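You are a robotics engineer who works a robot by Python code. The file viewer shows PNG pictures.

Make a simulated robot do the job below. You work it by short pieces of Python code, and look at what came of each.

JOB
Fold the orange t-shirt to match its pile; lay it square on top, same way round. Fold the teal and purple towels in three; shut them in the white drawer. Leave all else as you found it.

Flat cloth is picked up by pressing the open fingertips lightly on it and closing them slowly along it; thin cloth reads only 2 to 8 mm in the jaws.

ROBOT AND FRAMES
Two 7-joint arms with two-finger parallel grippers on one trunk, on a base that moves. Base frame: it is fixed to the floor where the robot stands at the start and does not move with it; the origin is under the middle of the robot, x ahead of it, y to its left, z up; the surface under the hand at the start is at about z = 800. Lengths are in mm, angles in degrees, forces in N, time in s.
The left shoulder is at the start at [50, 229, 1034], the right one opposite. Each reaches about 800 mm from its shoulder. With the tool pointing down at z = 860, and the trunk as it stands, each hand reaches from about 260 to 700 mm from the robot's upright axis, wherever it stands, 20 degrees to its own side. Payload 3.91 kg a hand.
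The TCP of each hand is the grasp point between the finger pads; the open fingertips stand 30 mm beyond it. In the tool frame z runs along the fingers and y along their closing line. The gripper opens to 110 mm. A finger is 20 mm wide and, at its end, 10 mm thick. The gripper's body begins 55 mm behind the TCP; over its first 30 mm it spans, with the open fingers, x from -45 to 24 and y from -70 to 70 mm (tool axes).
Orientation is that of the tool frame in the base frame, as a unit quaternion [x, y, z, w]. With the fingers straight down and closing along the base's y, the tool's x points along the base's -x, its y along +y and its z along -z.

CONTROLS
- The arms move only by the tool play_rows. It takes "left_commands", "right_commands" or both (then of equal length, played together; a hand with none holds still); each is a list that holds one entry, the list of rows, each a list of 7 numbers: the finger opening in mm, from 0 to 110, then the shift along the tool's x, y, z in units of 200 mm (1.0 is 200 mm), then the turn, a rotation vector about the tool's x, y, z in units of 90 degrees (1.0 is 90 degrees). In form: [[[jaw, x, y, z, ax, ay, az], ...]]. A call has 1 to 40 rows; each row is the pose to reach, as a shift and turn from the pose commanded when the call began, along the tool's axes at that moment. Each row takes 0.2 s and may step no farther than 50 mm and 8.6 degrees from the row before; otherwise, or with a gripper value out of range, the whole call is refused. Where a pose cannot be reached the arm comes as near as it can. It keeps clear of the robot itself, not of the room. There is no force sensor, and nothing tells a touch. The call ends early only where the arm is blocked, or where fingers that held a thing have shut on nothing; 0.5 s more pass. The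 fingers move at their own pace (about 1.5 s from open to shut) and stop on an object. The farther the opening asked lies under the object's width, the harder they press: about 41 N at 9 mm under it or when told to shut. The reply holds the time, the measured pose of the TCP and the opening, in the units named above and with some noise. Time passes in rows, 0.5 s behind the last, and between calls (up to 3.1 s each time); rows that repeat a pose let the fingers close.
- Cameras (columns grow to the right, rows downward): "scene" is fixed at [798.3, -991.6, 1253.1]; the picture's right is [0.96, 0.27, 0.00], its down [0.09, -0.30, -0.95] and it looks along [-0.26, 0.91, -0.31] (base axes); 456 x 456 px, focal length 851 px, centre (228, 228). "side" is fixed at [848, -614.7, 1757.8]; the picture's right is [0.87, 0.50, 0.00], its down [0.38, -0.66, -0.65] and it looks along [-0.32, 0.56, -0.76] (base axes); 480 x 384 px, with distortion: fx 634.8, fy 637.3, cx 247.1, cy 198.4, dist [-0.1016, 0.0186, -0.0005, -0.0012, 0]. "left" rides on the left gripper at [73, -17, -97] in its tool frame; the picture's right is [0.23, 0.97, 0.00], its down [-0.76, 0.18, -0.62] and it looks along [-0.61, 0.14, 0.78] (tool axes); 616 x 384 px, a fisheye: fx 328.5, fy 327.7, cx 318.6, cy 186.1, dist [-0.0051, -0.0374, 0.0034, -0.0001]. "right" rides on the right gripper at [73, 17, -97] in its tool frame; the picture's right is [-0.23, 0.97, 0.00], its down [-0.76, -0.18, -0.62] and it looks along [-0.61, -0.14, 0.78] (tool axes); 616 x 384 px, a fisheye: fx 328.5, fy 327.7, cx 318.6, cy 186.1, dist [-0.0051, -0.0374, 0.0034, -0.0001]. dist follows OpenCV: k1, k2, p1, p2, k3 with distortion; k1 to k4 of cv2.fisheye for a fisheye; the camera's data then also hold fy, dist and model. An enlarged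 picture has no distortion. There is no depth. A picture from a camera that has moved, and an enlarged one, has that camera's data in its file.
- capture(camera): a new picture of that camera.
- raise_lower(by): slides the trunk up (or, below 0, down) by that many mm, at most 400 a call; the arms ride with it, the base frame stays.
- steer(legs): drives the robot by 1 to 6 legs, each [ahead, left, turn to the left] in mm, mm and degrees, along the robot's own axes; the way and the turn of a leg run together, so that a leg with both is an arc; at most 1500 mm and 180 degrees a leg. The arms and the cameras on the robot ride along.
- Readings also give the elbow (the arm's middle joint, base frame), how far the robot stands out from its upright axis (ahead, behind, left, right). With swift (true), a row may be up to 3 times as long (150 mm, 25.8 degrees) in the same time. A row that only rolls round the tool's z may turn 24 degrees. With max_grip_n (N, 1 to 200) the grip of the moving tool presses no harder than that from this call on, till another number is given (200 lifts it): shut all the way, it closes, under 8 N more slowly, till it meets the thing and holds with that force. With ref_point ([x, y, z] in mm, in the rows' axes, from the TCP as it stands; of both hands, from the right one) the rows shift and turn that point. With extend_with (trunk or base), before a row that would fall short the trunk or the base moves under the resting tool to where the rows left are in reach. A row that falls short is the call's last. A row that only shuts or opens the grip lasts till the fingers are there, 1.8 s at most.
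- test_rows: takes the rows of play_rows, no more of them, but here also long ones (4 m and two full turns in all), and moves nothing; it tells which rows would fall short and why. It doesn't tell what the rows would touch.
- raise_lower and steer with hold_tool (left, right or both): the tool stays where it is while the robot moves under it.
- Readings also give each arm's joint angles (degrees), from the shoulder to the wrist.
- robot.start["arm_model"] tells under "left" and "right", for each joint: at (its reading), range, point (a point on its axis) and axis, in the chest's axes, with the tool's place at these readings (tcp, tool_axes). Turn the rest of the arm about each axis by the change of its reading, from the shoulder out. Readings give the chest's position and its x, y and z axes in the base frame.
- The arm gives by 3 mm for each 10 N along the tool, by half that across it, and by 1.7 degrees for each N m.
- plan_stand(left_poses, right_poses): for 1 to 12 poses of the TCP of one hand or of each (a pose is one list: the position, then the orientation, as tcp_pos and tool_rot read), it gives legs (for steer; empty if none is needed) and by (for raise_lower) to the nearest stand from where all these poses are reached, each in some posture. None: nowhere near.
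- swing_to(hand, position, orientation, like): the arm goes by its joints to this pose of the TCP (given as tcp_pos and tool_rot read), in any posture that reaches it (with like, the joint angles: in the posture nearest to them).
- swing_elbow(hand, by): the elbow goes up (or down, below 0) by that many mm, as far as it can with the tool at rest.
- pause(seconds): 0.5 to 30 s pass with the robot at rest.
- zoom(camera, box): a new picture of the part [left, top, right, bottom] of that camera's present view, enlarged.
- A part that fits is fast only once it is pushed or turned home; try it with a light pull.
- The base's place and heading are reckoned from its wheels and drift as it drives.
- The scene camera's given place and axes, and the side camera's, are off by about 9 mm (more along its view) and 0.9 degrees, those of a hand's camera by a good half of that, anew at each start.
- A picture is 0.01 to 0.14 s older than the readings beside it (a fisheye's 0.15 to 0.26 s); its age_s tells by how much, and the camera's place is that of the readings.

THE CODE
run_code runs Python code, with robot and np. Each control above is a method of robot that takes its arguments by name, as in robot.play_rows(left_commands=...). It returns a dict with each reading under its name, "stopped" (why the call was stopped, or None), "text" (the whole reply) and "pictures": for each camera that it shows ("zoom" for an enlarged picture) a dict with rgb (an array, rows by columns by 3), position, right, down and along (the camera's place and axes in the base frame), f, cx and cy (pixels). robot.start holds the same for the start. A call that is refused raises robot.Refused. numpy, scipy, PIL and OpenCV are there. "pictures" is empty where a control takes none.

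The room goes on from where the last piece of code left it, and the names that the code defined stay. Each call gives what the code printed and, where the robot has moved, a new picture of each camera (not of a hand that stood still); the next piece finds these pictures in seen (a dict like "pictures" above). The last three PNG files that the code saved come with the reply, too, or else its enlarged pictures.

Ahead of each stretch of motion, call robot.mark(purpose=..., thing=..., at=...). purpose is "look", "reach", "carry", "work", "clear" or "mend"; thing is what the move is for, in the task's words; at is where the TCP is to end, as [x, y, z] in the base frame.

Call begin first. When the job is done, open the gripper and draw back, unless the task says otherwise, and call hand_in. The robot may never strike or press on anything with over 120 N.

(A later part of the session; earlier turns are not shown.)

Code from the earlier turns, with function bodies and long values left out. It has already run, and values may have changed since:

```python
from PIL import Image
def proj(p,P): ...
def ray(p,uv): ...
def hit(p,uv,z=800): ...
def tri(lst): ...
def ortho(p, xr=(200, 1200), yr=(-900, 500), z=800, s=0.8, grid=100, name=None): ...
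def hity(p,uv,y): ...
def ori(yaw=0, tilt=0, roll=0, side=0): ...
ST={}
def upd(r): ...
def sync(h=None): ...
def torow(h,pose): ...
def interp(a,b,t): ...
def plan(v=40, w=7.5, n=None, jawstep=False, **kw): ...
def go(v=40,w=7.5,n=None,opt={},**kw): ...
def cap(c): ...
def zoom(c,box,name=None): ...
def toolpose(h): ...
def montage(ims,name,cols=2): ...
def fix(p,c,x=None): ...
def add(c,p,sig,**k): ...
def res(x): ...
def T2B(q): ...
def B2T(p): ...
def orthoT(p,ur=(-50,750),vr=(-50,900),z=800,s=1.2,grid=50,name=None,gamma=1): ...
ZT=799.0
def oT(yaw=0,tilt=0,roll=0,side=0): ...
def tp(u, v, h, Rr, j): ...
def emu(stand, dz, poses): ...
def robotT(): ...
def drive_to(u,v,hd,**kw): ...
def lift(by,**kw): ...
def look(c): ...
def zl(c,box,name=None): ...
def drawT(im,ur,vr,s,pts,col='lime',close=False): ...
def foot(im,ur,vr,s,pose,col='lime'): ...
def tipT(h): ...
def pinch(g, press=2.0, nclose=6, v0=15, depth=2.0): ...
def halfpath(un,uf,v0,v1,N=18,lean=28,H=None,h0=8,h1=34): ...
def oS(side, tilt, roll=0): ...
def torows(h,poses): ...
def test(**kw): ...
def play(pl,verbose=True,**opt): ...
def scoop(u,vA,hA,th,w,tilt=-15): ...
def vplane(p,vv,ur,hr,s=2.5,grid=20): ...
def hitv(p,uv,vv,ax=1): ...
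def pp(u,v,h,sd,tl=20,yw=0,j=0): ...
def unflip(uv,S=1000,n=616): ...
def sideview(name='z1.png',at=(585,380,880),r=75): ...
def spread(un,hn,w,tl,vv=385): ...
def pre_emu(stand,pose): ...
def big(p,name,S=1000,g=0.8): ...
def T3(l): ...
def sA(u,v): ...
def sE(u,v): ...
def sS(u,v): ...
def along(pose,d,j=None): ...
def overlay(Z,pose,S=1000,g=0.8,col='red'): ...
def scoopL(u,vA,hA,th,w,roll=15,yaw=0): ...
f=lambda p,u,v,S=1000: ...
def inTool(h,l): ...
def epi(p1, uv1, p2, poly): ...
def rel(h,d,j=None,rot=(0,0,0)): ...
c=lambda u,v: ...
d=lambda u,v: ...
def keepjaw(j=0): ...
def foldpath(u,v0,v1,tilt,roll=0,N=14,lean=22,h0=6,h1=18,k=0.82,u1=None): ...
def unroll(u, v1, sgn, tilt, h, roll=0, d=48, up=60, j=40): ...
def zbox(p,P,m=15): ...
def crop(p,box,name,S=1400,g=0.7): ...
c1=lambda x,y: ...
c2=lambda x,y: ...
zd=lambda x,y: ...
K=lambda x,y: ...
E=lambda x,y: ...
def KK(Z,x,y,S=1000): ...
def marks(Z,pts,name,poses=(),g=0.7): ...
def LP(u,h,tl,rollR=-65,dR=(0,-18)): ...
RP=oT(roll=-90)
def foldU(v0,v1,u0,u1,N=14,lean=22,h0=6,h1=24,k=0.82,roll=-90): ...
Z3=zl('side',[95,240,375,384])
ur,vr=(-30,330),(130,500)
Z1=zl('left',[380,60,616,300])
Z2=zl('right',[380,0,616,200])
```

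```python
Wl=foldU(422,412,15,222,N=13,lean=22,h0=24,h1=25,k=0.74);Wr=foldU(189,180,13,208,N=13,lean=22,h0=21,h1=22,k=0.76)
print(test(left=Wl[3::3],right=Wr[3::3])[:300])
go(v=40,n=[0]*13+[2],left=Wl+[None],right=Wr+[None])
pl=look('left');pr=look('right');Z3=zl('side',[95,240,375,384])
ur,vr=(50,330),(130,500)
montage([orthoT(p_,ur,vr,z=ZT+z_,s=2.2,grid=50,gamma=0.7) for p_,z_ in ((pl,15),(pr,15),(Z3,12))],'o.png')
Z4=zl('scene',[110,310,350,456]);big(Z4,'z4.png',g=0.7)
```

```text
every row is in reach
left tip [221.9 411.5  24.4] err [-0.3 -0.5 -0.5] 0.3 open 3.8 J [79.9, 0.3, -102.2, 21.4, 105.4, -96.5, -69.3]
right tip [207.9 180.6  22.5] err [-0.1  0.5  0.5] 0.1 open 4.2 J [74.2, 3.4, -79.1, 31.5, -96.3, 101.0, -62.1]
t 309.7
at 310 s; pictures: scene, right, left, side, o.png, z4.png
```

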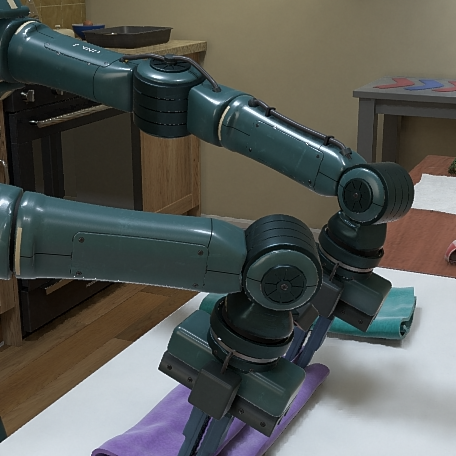

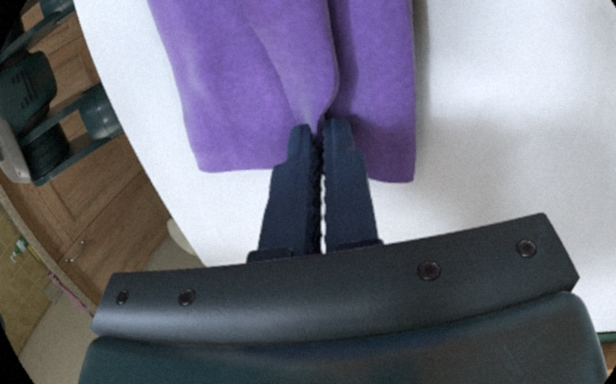

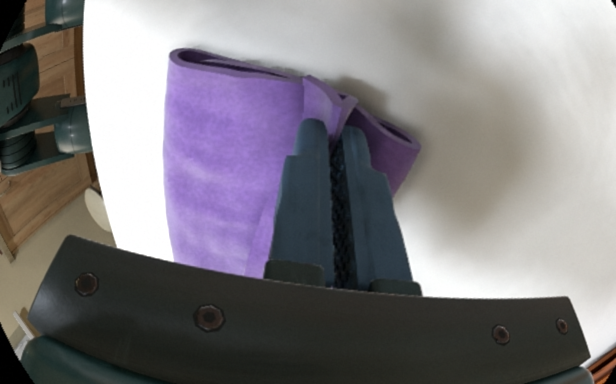

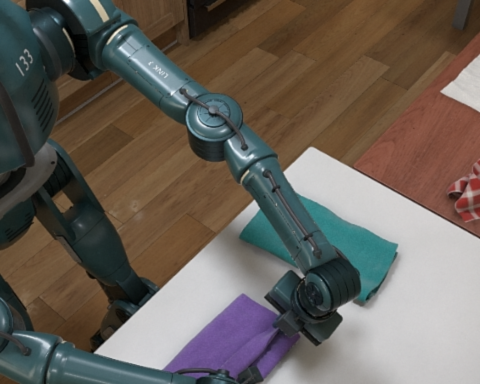

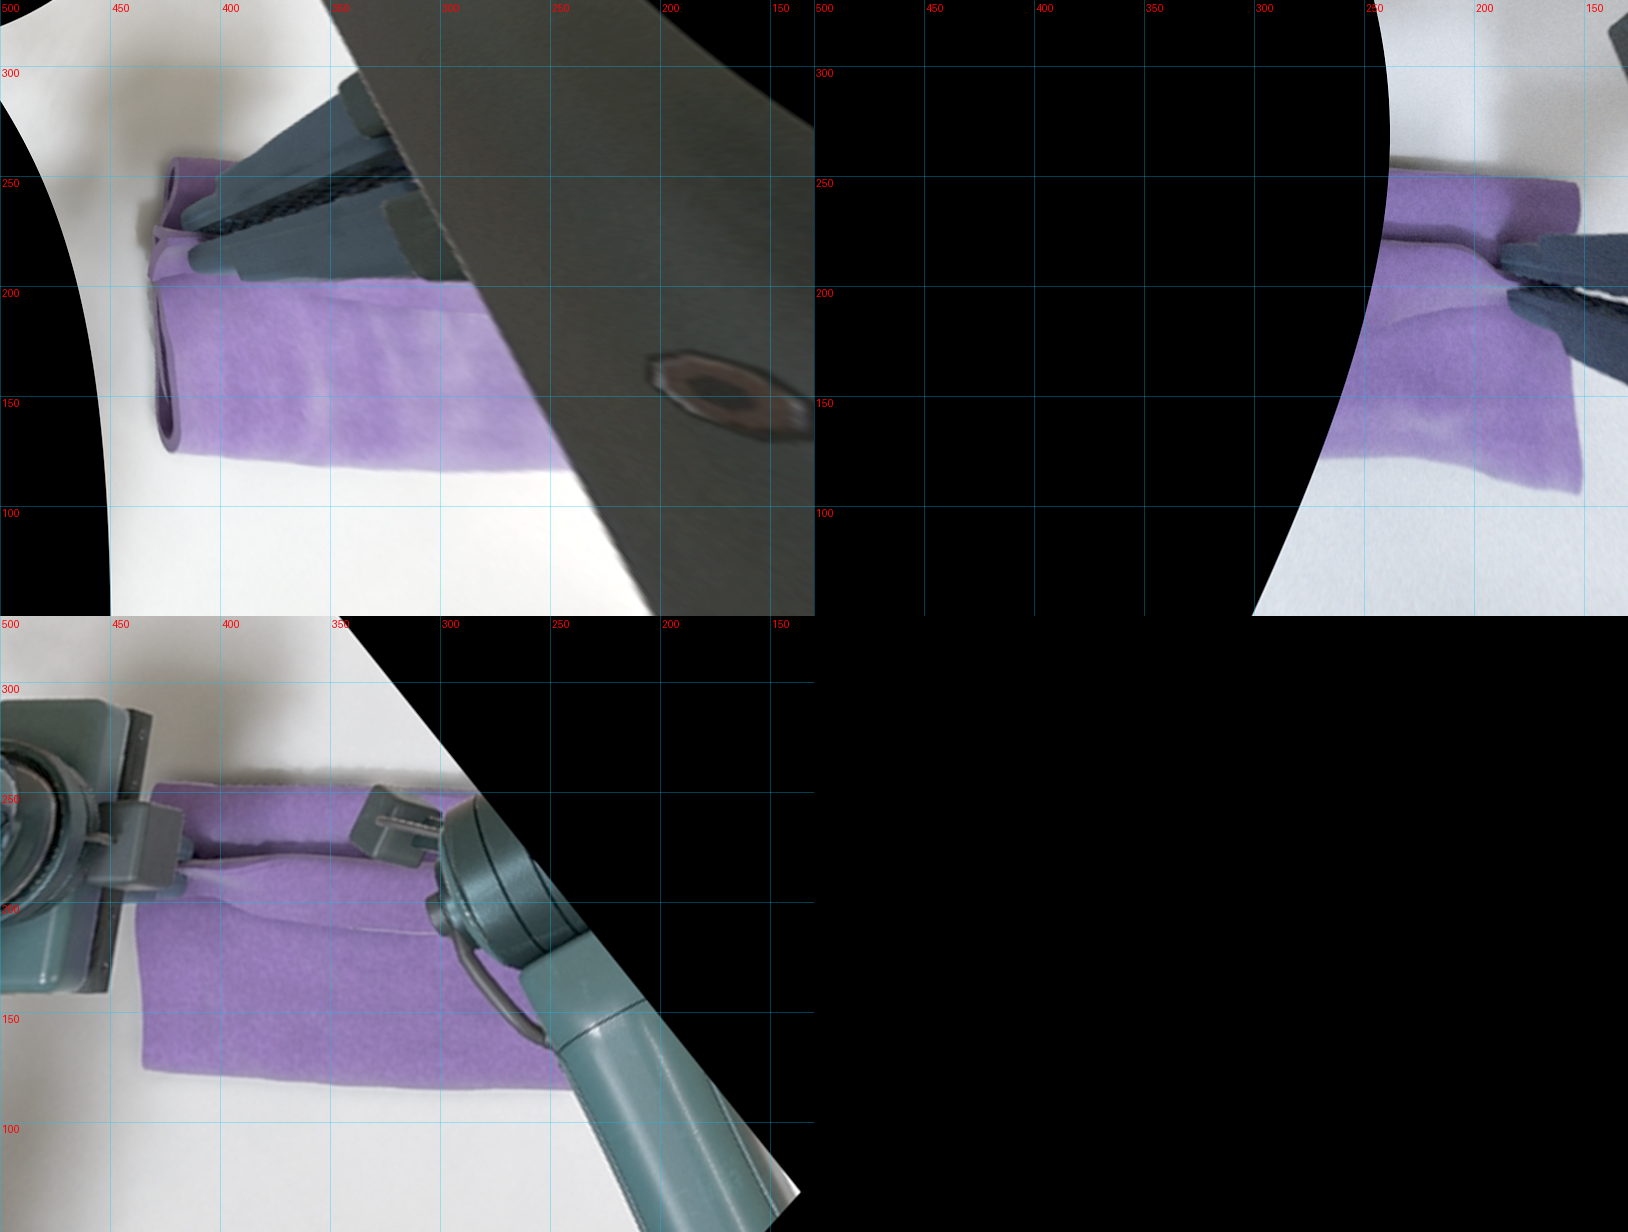

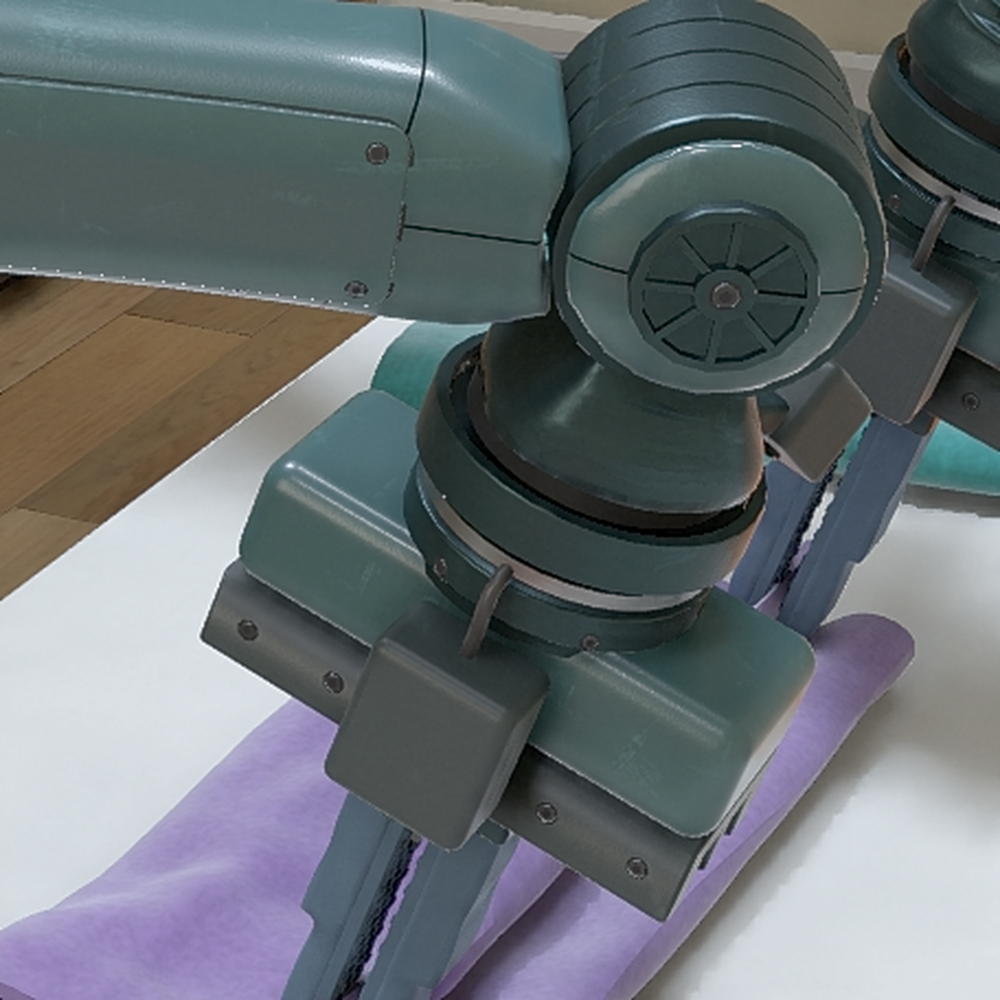

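```python
def unrollU(u1,v,h,d=46,up=60,j=40):
    o=lambda s:oT(tilt=s,roll=-90)
    return [tp(u1,v,h+2,o(-4),24),tp(u1+6,v,h+1,o(12),24),tp(u1+d,v,h-1,o(12),24),tp(u1+d+15,v,up,o(8),j)]
Wl=unrollU(220,411,25);Wr=unrollU(206,181,21.5)
print(test(left=Wl,right=Wr)[:300])
go(v=[10,10,9,16,10],n=[3,0,0,0,2],left=Wl+[None],right=Wr+[None])
pl=look('left');pr=look('right');Z3=zl('side',[95,240,375,384])
ur,vr=(50,330),(130,500)
montage([orthoT(p_,ur,vr,z=ZT+z_,s=2.2,grid=50,gamma=0.7) for p_,z_ in ((pl,15),(pr,15),(Z3,12))],'o.png')
Z4=zl('scene',[90,310,380,456]);big(Z4,'z4.png',g=0.7)
```

```text
every row is in reach
left tip [280.7 410.4  59.9] err [-0.5 -0.5 -0.1] 0.2 open 40.2 J [89.3, 17.8, -105.6, 61.0, 91.4, -70.0, -45.7]
right tip [266.5 181.3  59.7] err [-0.6  0.3 -0.3] 0.4 open 39.9 J [75.8, 18.3, -80.0, 65.0, -110.2, 83.3, -44.0]
t 313.4
at 313 s; pictures: scene, right, left, side, o.png, z4.png
```

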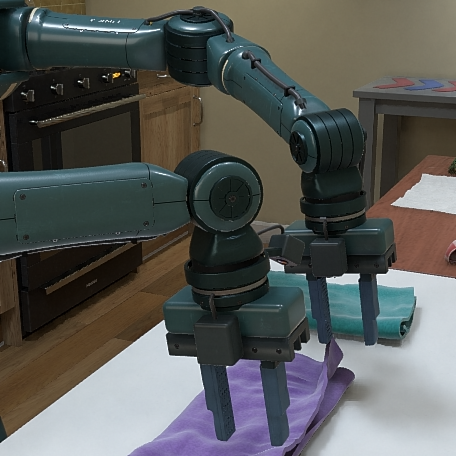

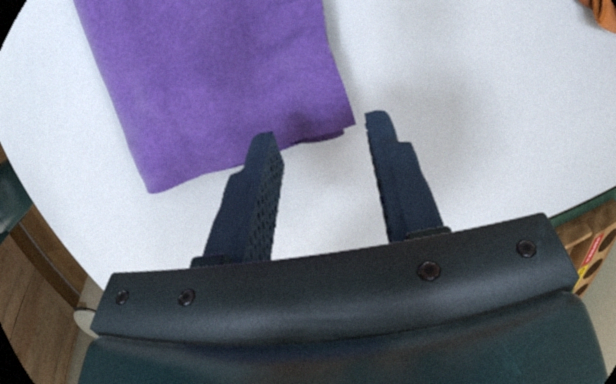

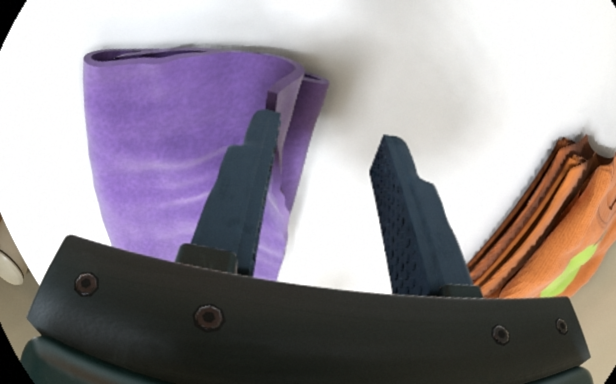

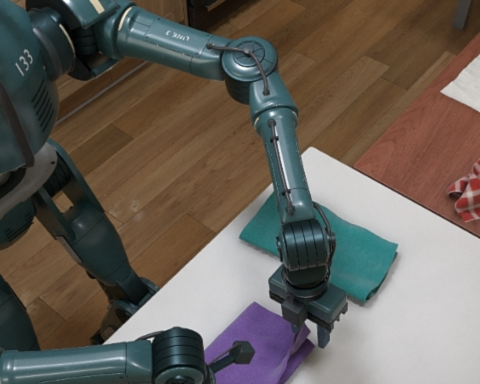

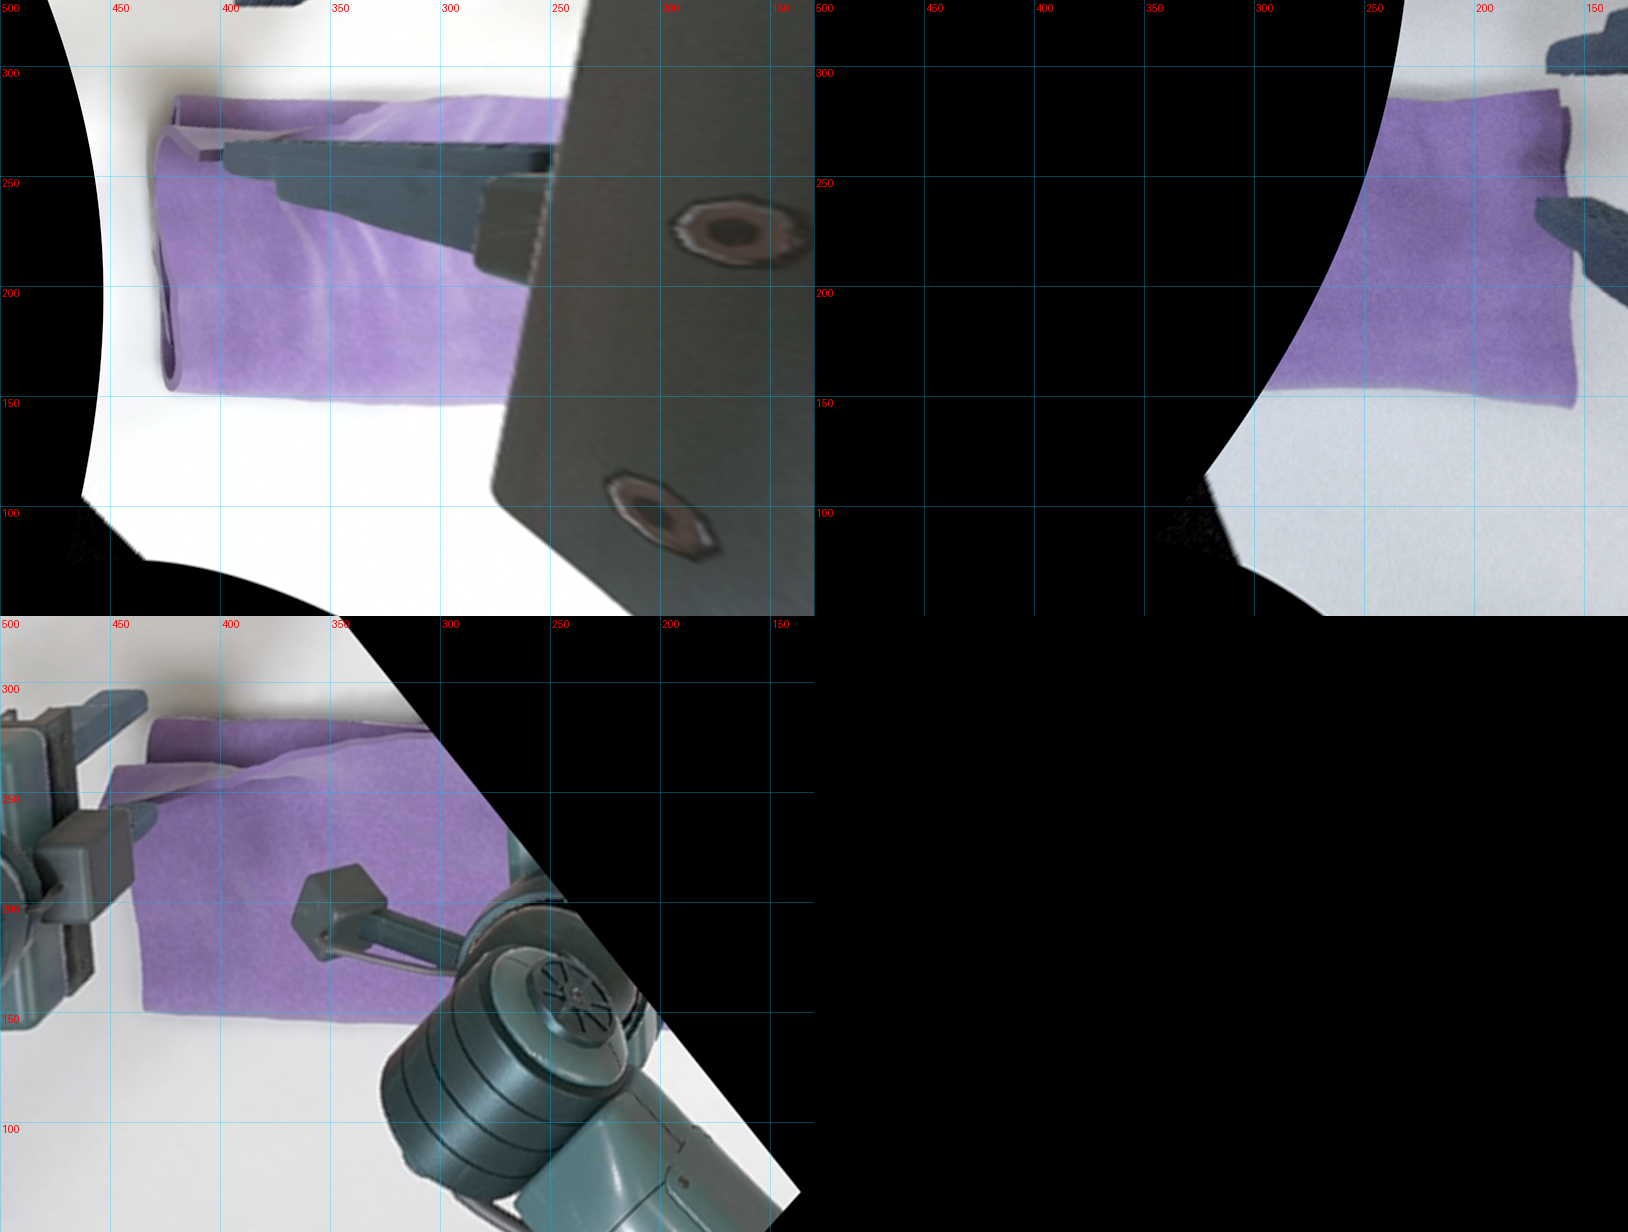

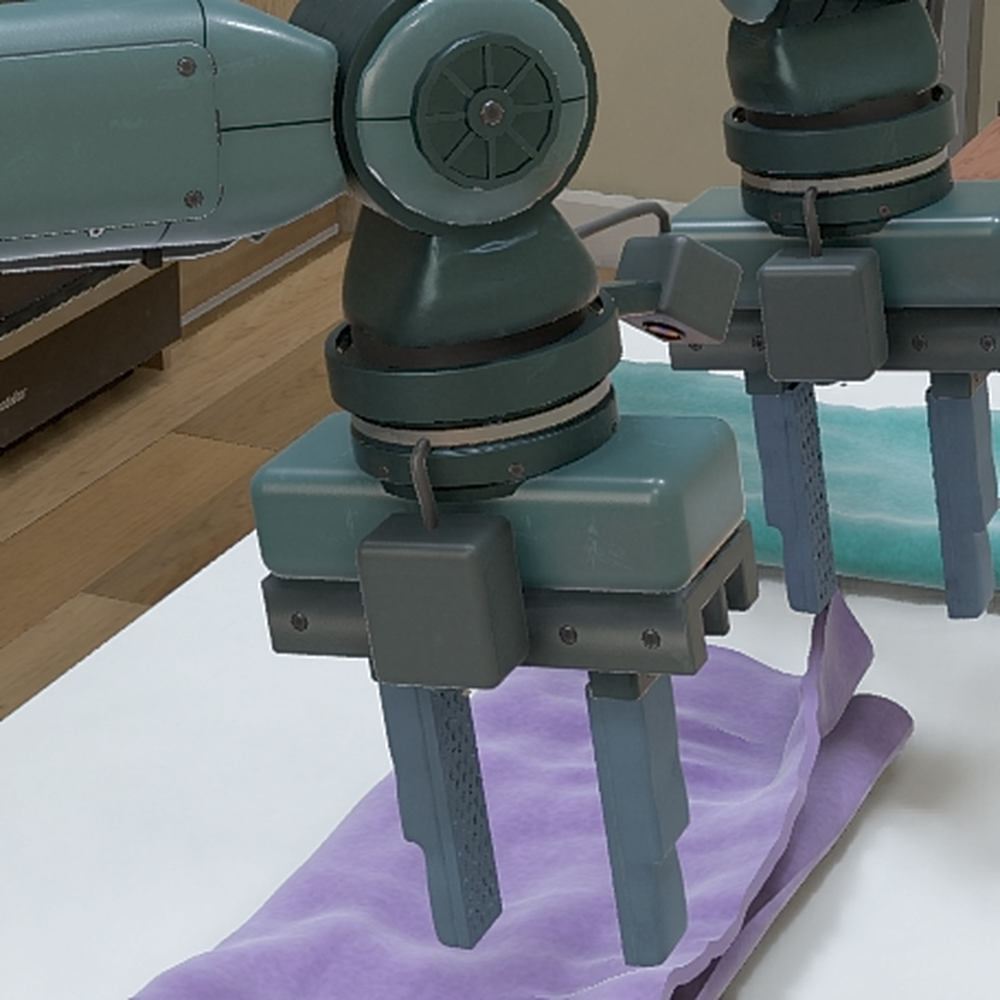

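```python
robot.mark(purpose='mend',thing='purple towel corner',at=[float(x) for x in tp(300,414,20,RP,40)[0]])
o8=oT(tilt=8,roll=-90)
Wl=[tp(282,413,46,o8,40),tp(296,414,33,o8,40),tp(301,414,19,o8,40),tp(298,414,62,o8,40),None]
go(v=[10,8,6,16,10],n=[0,0,0,0,2],left=Wl)
Z4=zl('scene',[230,310,400,456]);big(Z4,'z4.png',g=0.7)
Z1=zl('left',[60,0,360,290]);big(Z1,'z1.png',g=0.7)
```

```text
left tip [297.9 413.3  61.6] err [-0.2 -0.7 -0.4] 0.2 open 40.2 J [88.4, 15.2, -104.6, 53.9, 92.5, -70.7, -50.3]
t 316.0
at 316 s; pictures: scene, left, side, z4.png, z1.png
```

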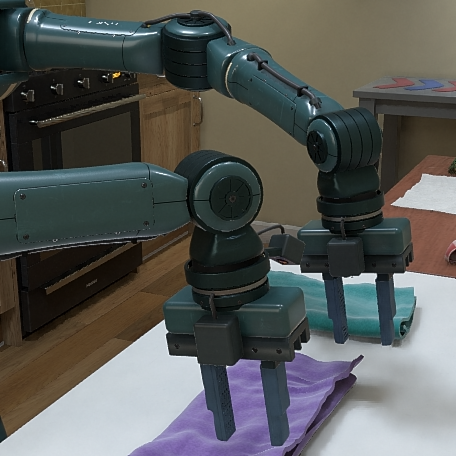

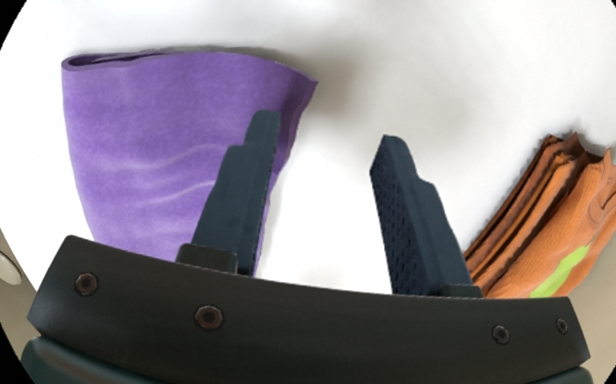

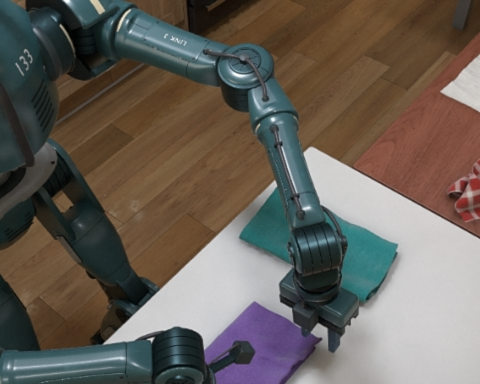

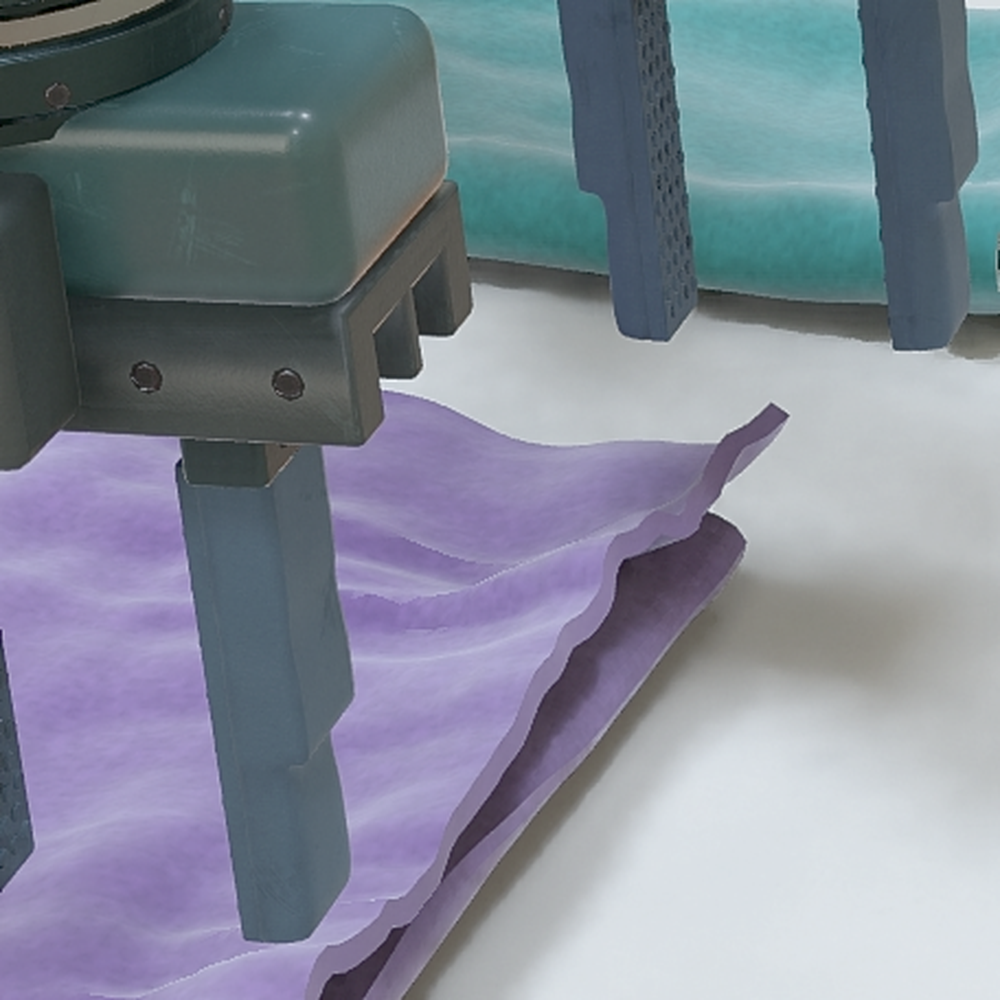

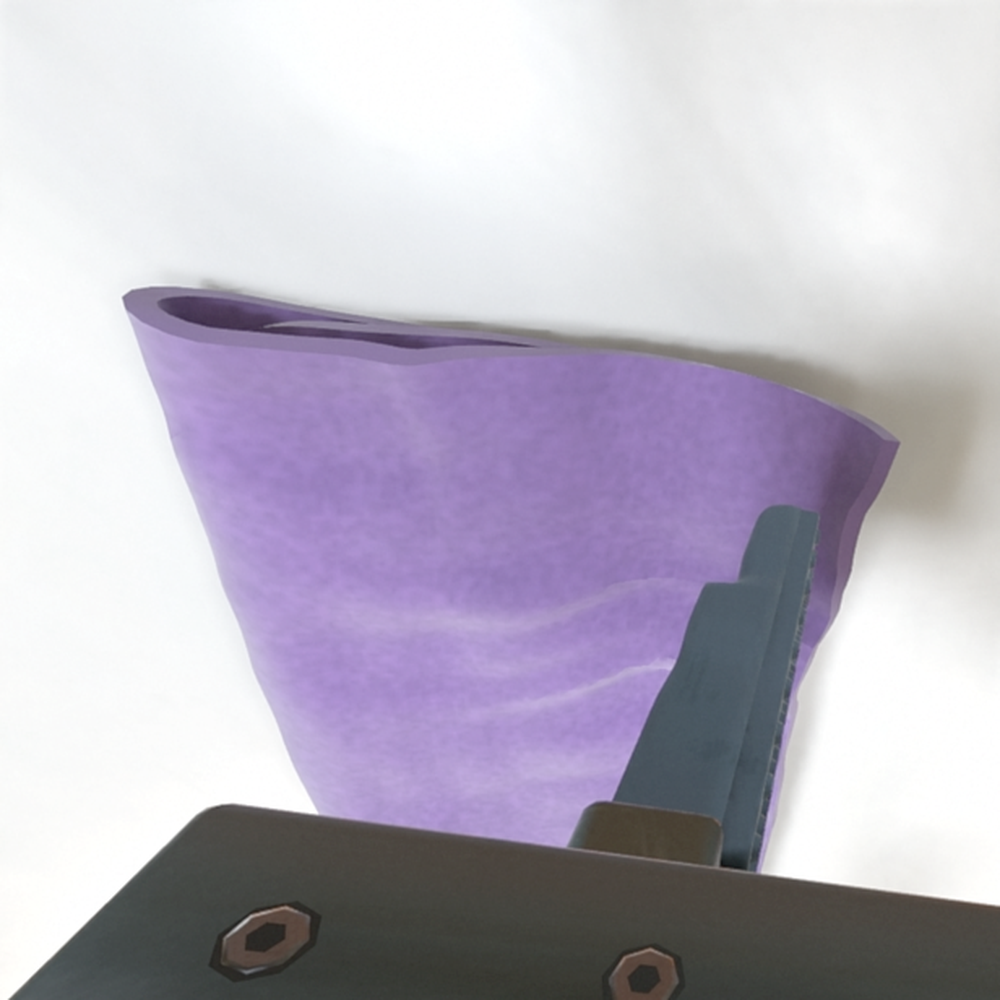

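```python
Z1=zl('right',[0,60,200,384]);big(Z1,'z1.png',g=0.5)
Z2=zl('left',[0,0,200,330]);big(Z2,'z2.png',g=0.6)
pd=look('side');ps=look('scene')
ur,vr=(-1500,100),(-600,1900)
montage([orthoT(p_,ur,vr,z=0,s=0.35,grid=250,gamma=0.6) for p_ in (Z1,Z2,pd,ps)],'o.png')
print(ST['stands out'],B2T([0,0,0]))
```

```text
[670.0, 300.0, 360.0, 370.0] [-425.30135487  460.00896503    0.        ]
at 316 s; pictures: z1.png, z2.png, o.png
```

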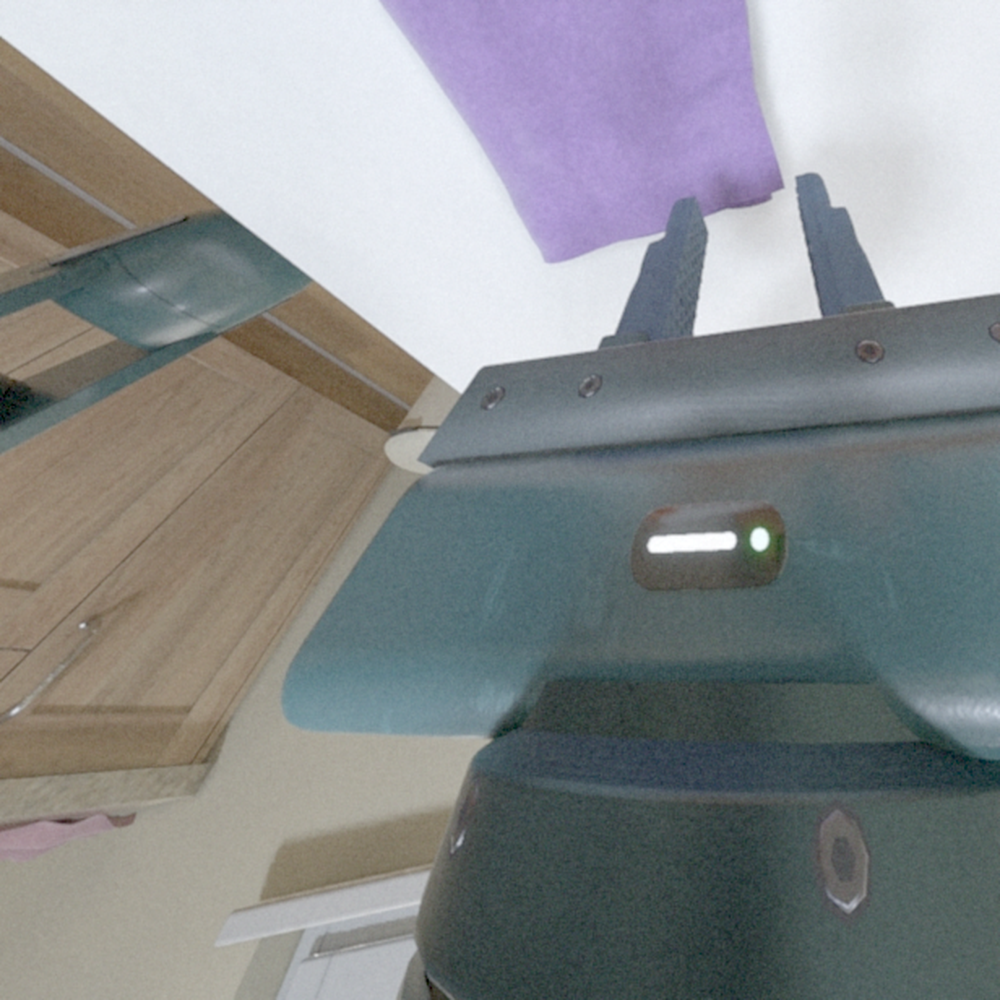

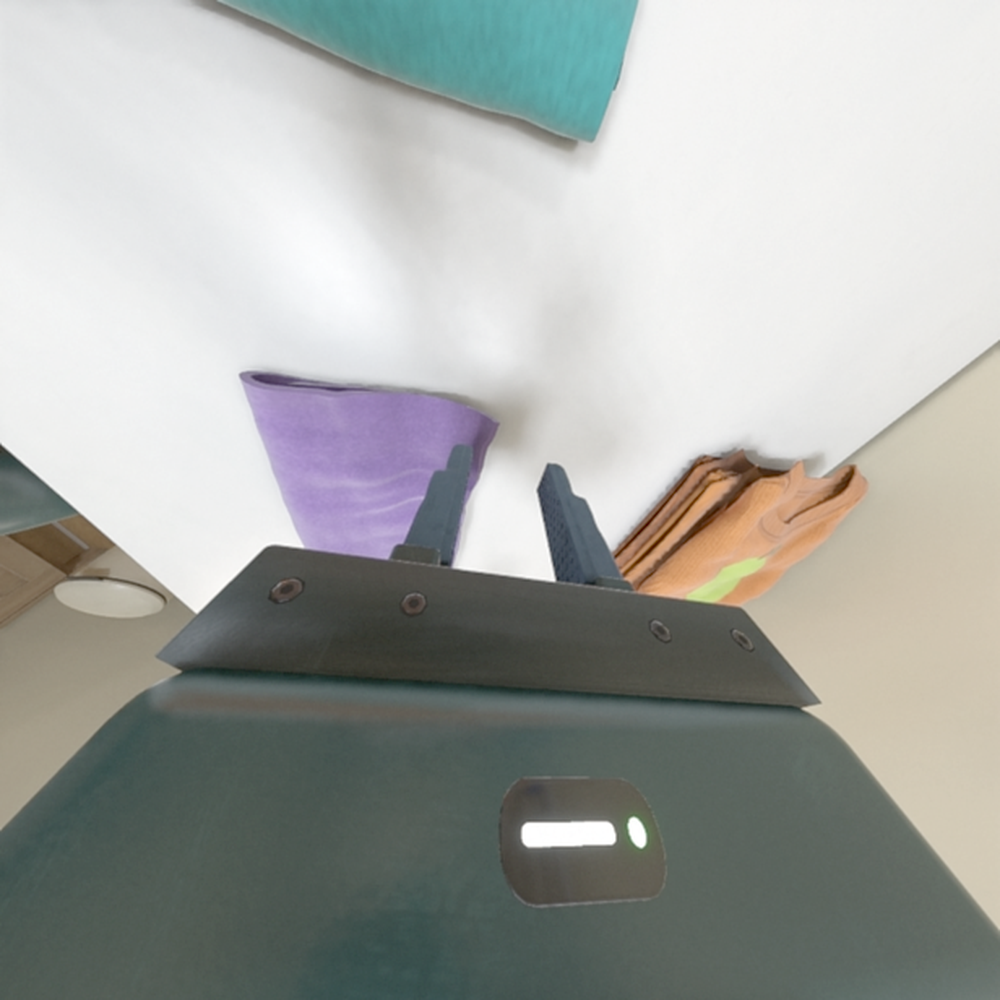

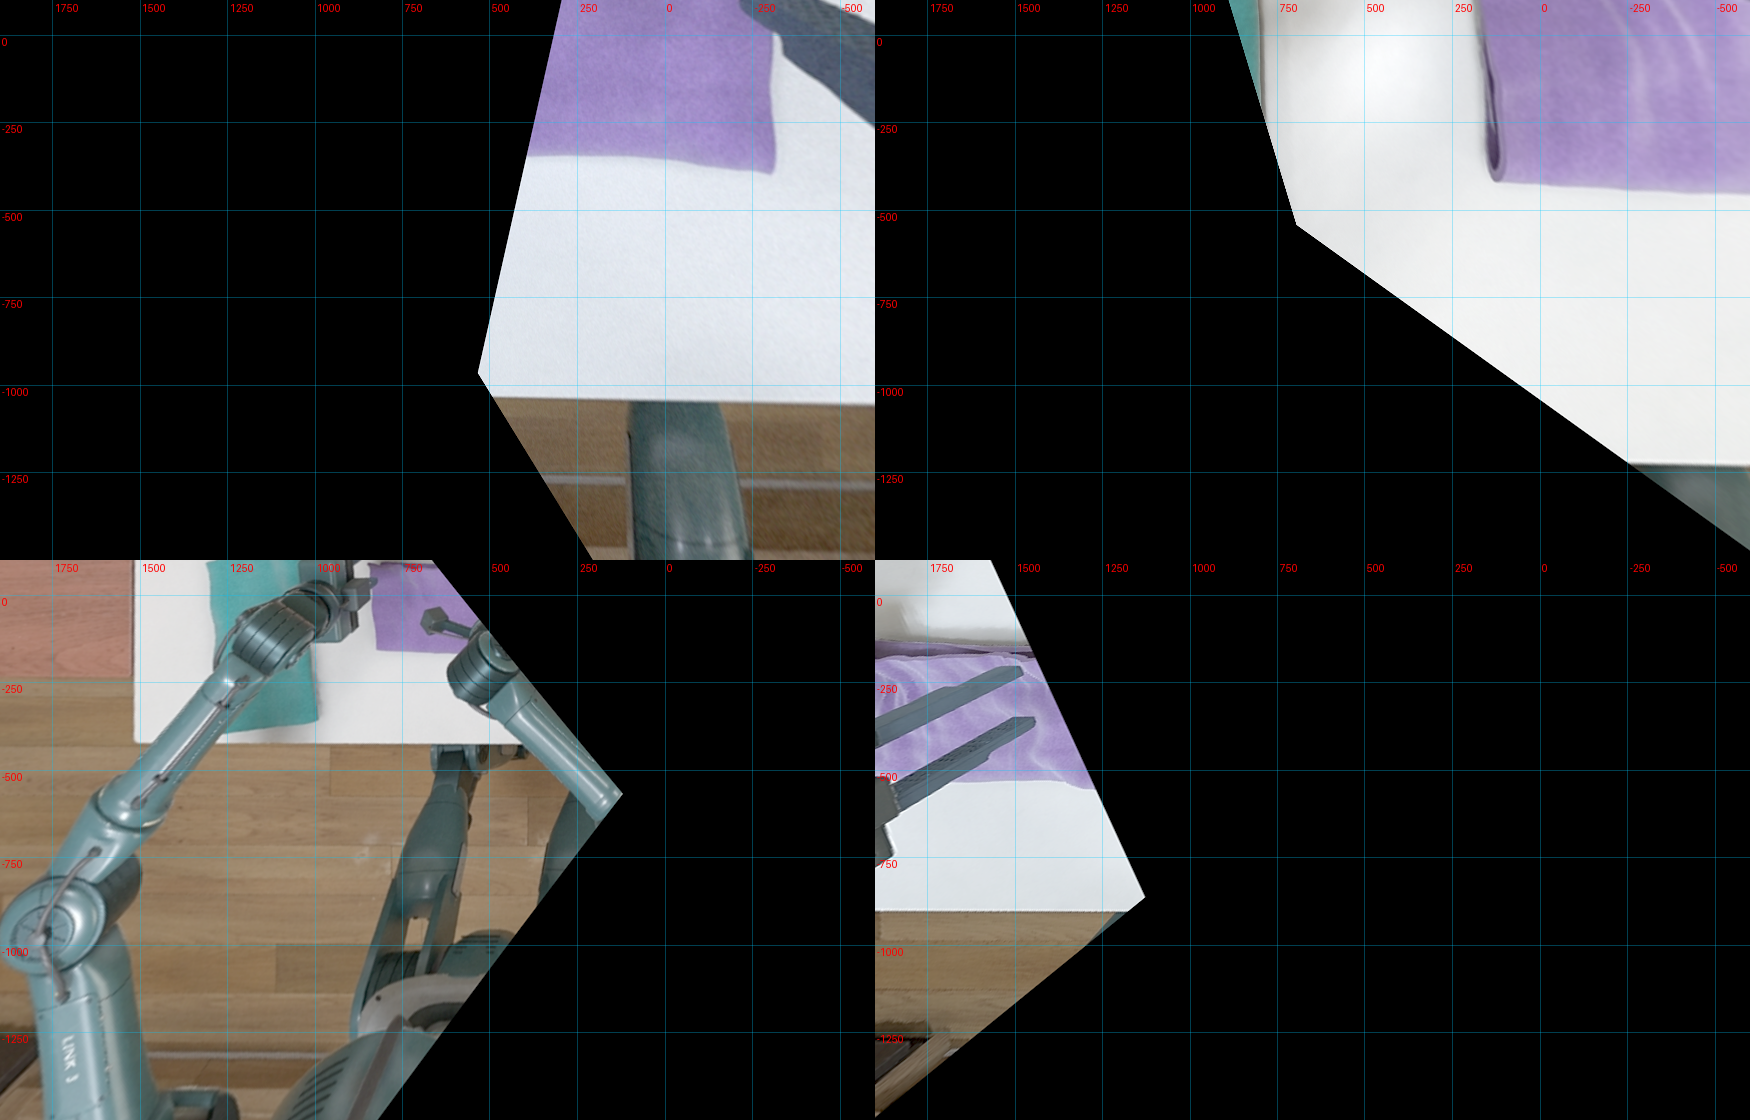

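```python
for st_ in ((-480,290),(-520,290),(-560,290),(-600,290),(-640,290),(-520,220),(-560,220)):
    for tl in (35,50):
        Rk=oT(tilt=tl)
        W_=[tp(-60,408,0,Rk,60)]+[tp(u,408,-80,Rk,30) for u in (20,-130,-180,-230,-280)]
        t_=test(left=emu((st_[0],st_[1],0),0,W_));print(st_,tl,t_[:170])
```

```text
(-480, 290) 35 left hand would fall short: row 5, 6 (row 5: the arm would meet the robot's body; short by 19.0 mm and 0.0 degrees; no clear posture reaches the last pose from here; it d
(-480, 290) 50 left hand would fall short: row 4, 5, 6 (row 4: the arm would meet the robot's body; short by 34.0 mm and 0.0 degrees; no clear posture reaches the last pose from here; i
(-520, 290) 35 left hand would fall short: row 6 (row 6: the arm would meet the robot's body; short by 30.0 mm and 0.0 degrees; no clear posture reaches the last pose from here; it does
(-520, 290) 50 left hand would fall short: row 5, 6 (row 5: the arm would meet the robot's body; short by 44.0 mm and 0.0 degrees; no clear posture reaches the last pose from here; it d
(-560, 290) 35 every row is in reach
(-560, 290) 50 left hand would fall short: row 5, 6 (row 5: the arm would meet the robot's body; short by 5.0 mm and 0.0 degrees; no clear posture reaches the last pose from here; it do
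(-600, 290) 35 every row is in reach
(-600, 290) 50 left hand would fall short: row 6 (row 6: the arm would meet the robot's body; short by 14.0 mm and 0.0 degrees; the last pose is in reach with the trunk moved by -50.0 m
(-640, 290) 35 every row is in reach
(-640, 290) 50 every row is in reach
(-520, 220) 35 left hand would fall short: row 6 (row 6: the arm would meet the robot's body; short by 27.0 mm and 0.0 degrees; no clear posture reaches the last pose from here; it does
(-520, 220) 50 left hand would fall short: row 5, 6 (row 5: the arm would meet the robot's body; short by 44.0 mm and 0.0 degrees; no clear posture reaches the last pose from here; it d
(-560, 220) 35 every row is in reach
(-560, 220) 50 left hand would fall short: row 5, 6 (row 5: the arm would meet the robot's body; short by 5.0 mm and 0.0 degrees; no clear posture reaches the last pose from here; it do
at 316 s; pictures: scene, side
```

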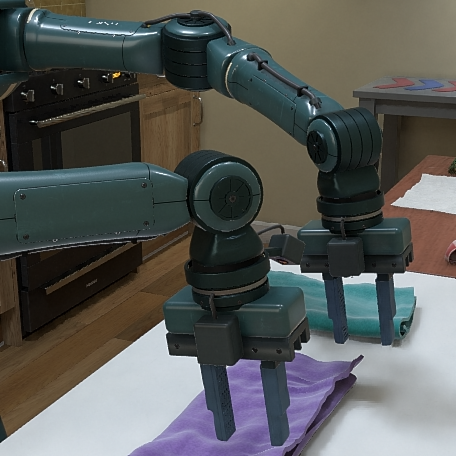

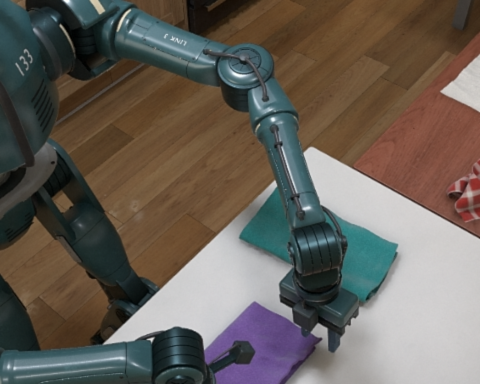

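```python
robot.mark(purpose='reach',thing='white drawer knob',at=[float(x) for x in tp(20,408,-80,oT(tilt=50),50)[0]])
drive_to(-620,295,0);keepjaw(40)
Wl=[tp(-55,414,35,oT(tilt=28,roll=-48),55),tp(-85,410,-35,oT(tilt=52,roll=0),60),None]
print(test(left=Wl[:2])[:200])
go(v=30,w=8,n=[0,0,2],left=Wl)
pl=look('left');big(pl,'l.png',S=1400,g=0.7)
```

```text
drive None [-6.198e+02  2.936e+02 -3.000e-01] t 318.3
every row is in reach
left tip [-84.3 410.5 -35.3] err [ 0.8  0.4 -0.4] 0.2 open 58.4 J [60.9, 32.5, -103.3, 100.7, 1.6, -67.3, 100.5]
t 322.0
at 322 s; pictures: scene, right, left, side, l.png
```

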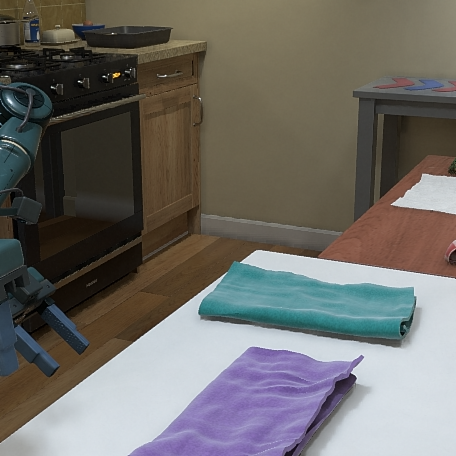

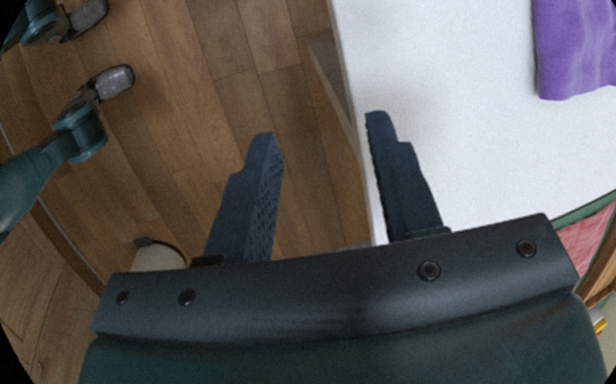

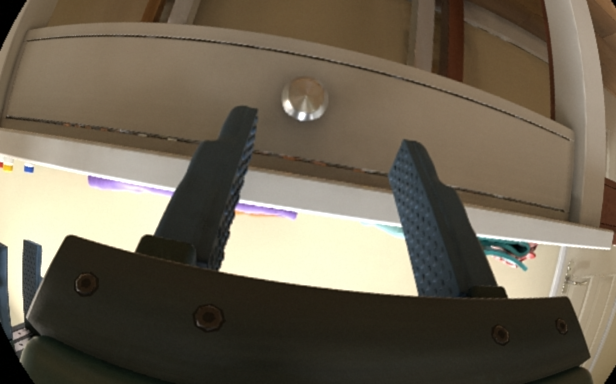

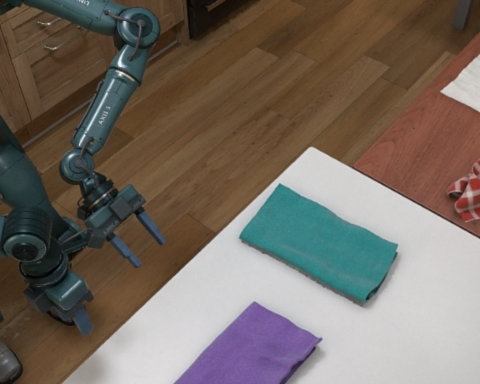

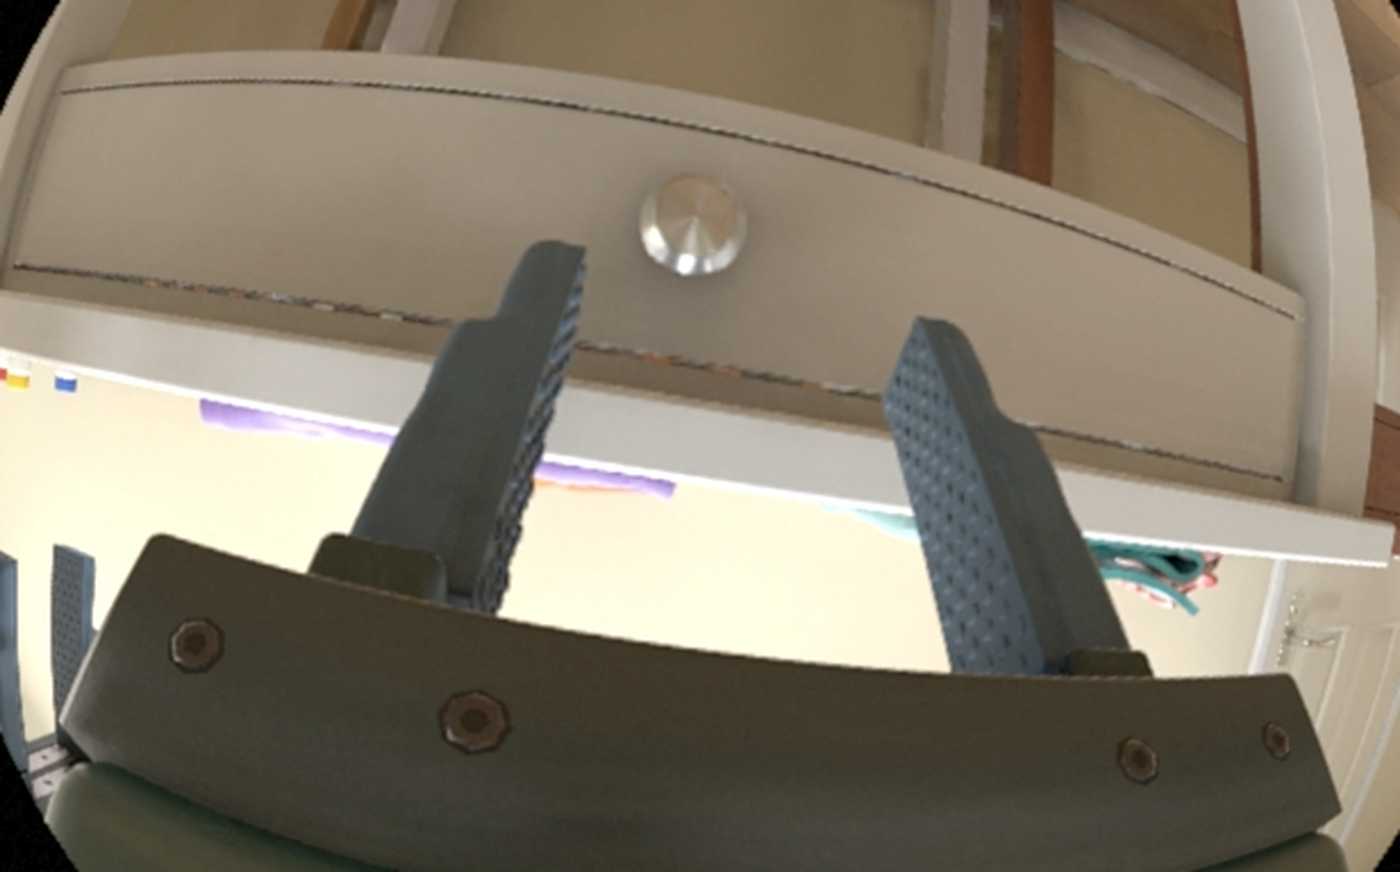

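```python
Zk1=zl('left',[255,50,355,150]);big(Zk1,'k1.png',g=0.7)
Zk2=zl('right',[170,0,470,5]);big(Zk2,'k2.png',g=0.6)
Zt=zl('left',[420,190,560,300]);big(Zt,'k3.png',g=0.8)
print(B2T(Zk1['position'])-[0,0,ZT],B2T(Zk2['position'])-[0,0,ZT])
L14=lambda x,y:(x*616/1400,y*616/1400)
for u_ in (25,35,45):
    print(u_,[tuple(hitv(pl,L14(*q),u_,0)-[0,0,ZT]) for q in [(62,92),(15,266),(1300,318),(1283,480),(693,127),(660,357),(700,95)]])
print([tuple(hitv(pl,L14(*q),5,0)-[0,0,ZT]) for q in [(1392,524),(1388,565),(660,400),(650,470)]])
```

```text
[-217.28271428  391.40950171  -16.64194603] [-26.64926728 264.15434135 192.01498797]
25 [(np.float64(25.0), np.float64(96.0), np.float64(-113.0)), (np.float64(25.0), np.float64(100.0), np.float64(-30.0)), (np.float64(25.0), np.float64(699.0), np.float64(-119.0)), (np.float64(25.0), np.float64(697.0), np.float64(-38.0)), (np.float64(25.0), np.float64(396.0), np.float64(-115.0)), (np.float64(25.0), np.float64(400.0), np.float64(-35.0)), (np.float64(25.0), np.float64(396.0), np.float64(-128.0))]
35 [(np.float64(35.0), np.float64(84.0), np.float64(-117.0)), (np.float64(35.0), np.float64(88.0), np.float64(-31.0)), (np.float64(35.0), np.float64(711.0), np.float64(-124.0)), (np.float64(35.0), np.float64(709.0), np.float64(-39.0)), (np.float64(35.0), np.float64(396.0), np.float64(-119.0)), (np.float64(35.0), np.float64(401.0), np.float64(-36.0)), (np.float64(35.0), np.float64(396.0), np.float64(-133.0))]
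45 [(np.float64(45.0), np.float64(72.0), np.float64(-121.0)), (np.float64(45.0), np.float64(76.0), np.float64(-31.0)), (np.float64(45.0), np.float64(724.0), np.float64(-128.0)), (np.float64(45.0), np.float64(722.0), np.float64(-40.0)), (np.float64(45.0), np.float64(397.0), np.float64(-123.0)), (np.float64(45.0), np.float64(401.0), np.float64(-36.0)), (np.float64(45.0), np.float64(397.0), np.float64(-137.0))]
[(np.float64(5.0), np.float64(798.0), np.float64(-28.0)), (np.float64(5.0), np.float64(803.0), np.float64(-5.0)), (np.float64(5.0), np.float64(402.0), np.float64(-21.0)), (np.float64(5.0), np.float64(403.0), np.float64(0.0))]
at 322 s; pictures: k1.png, k2.png, k3.png
```

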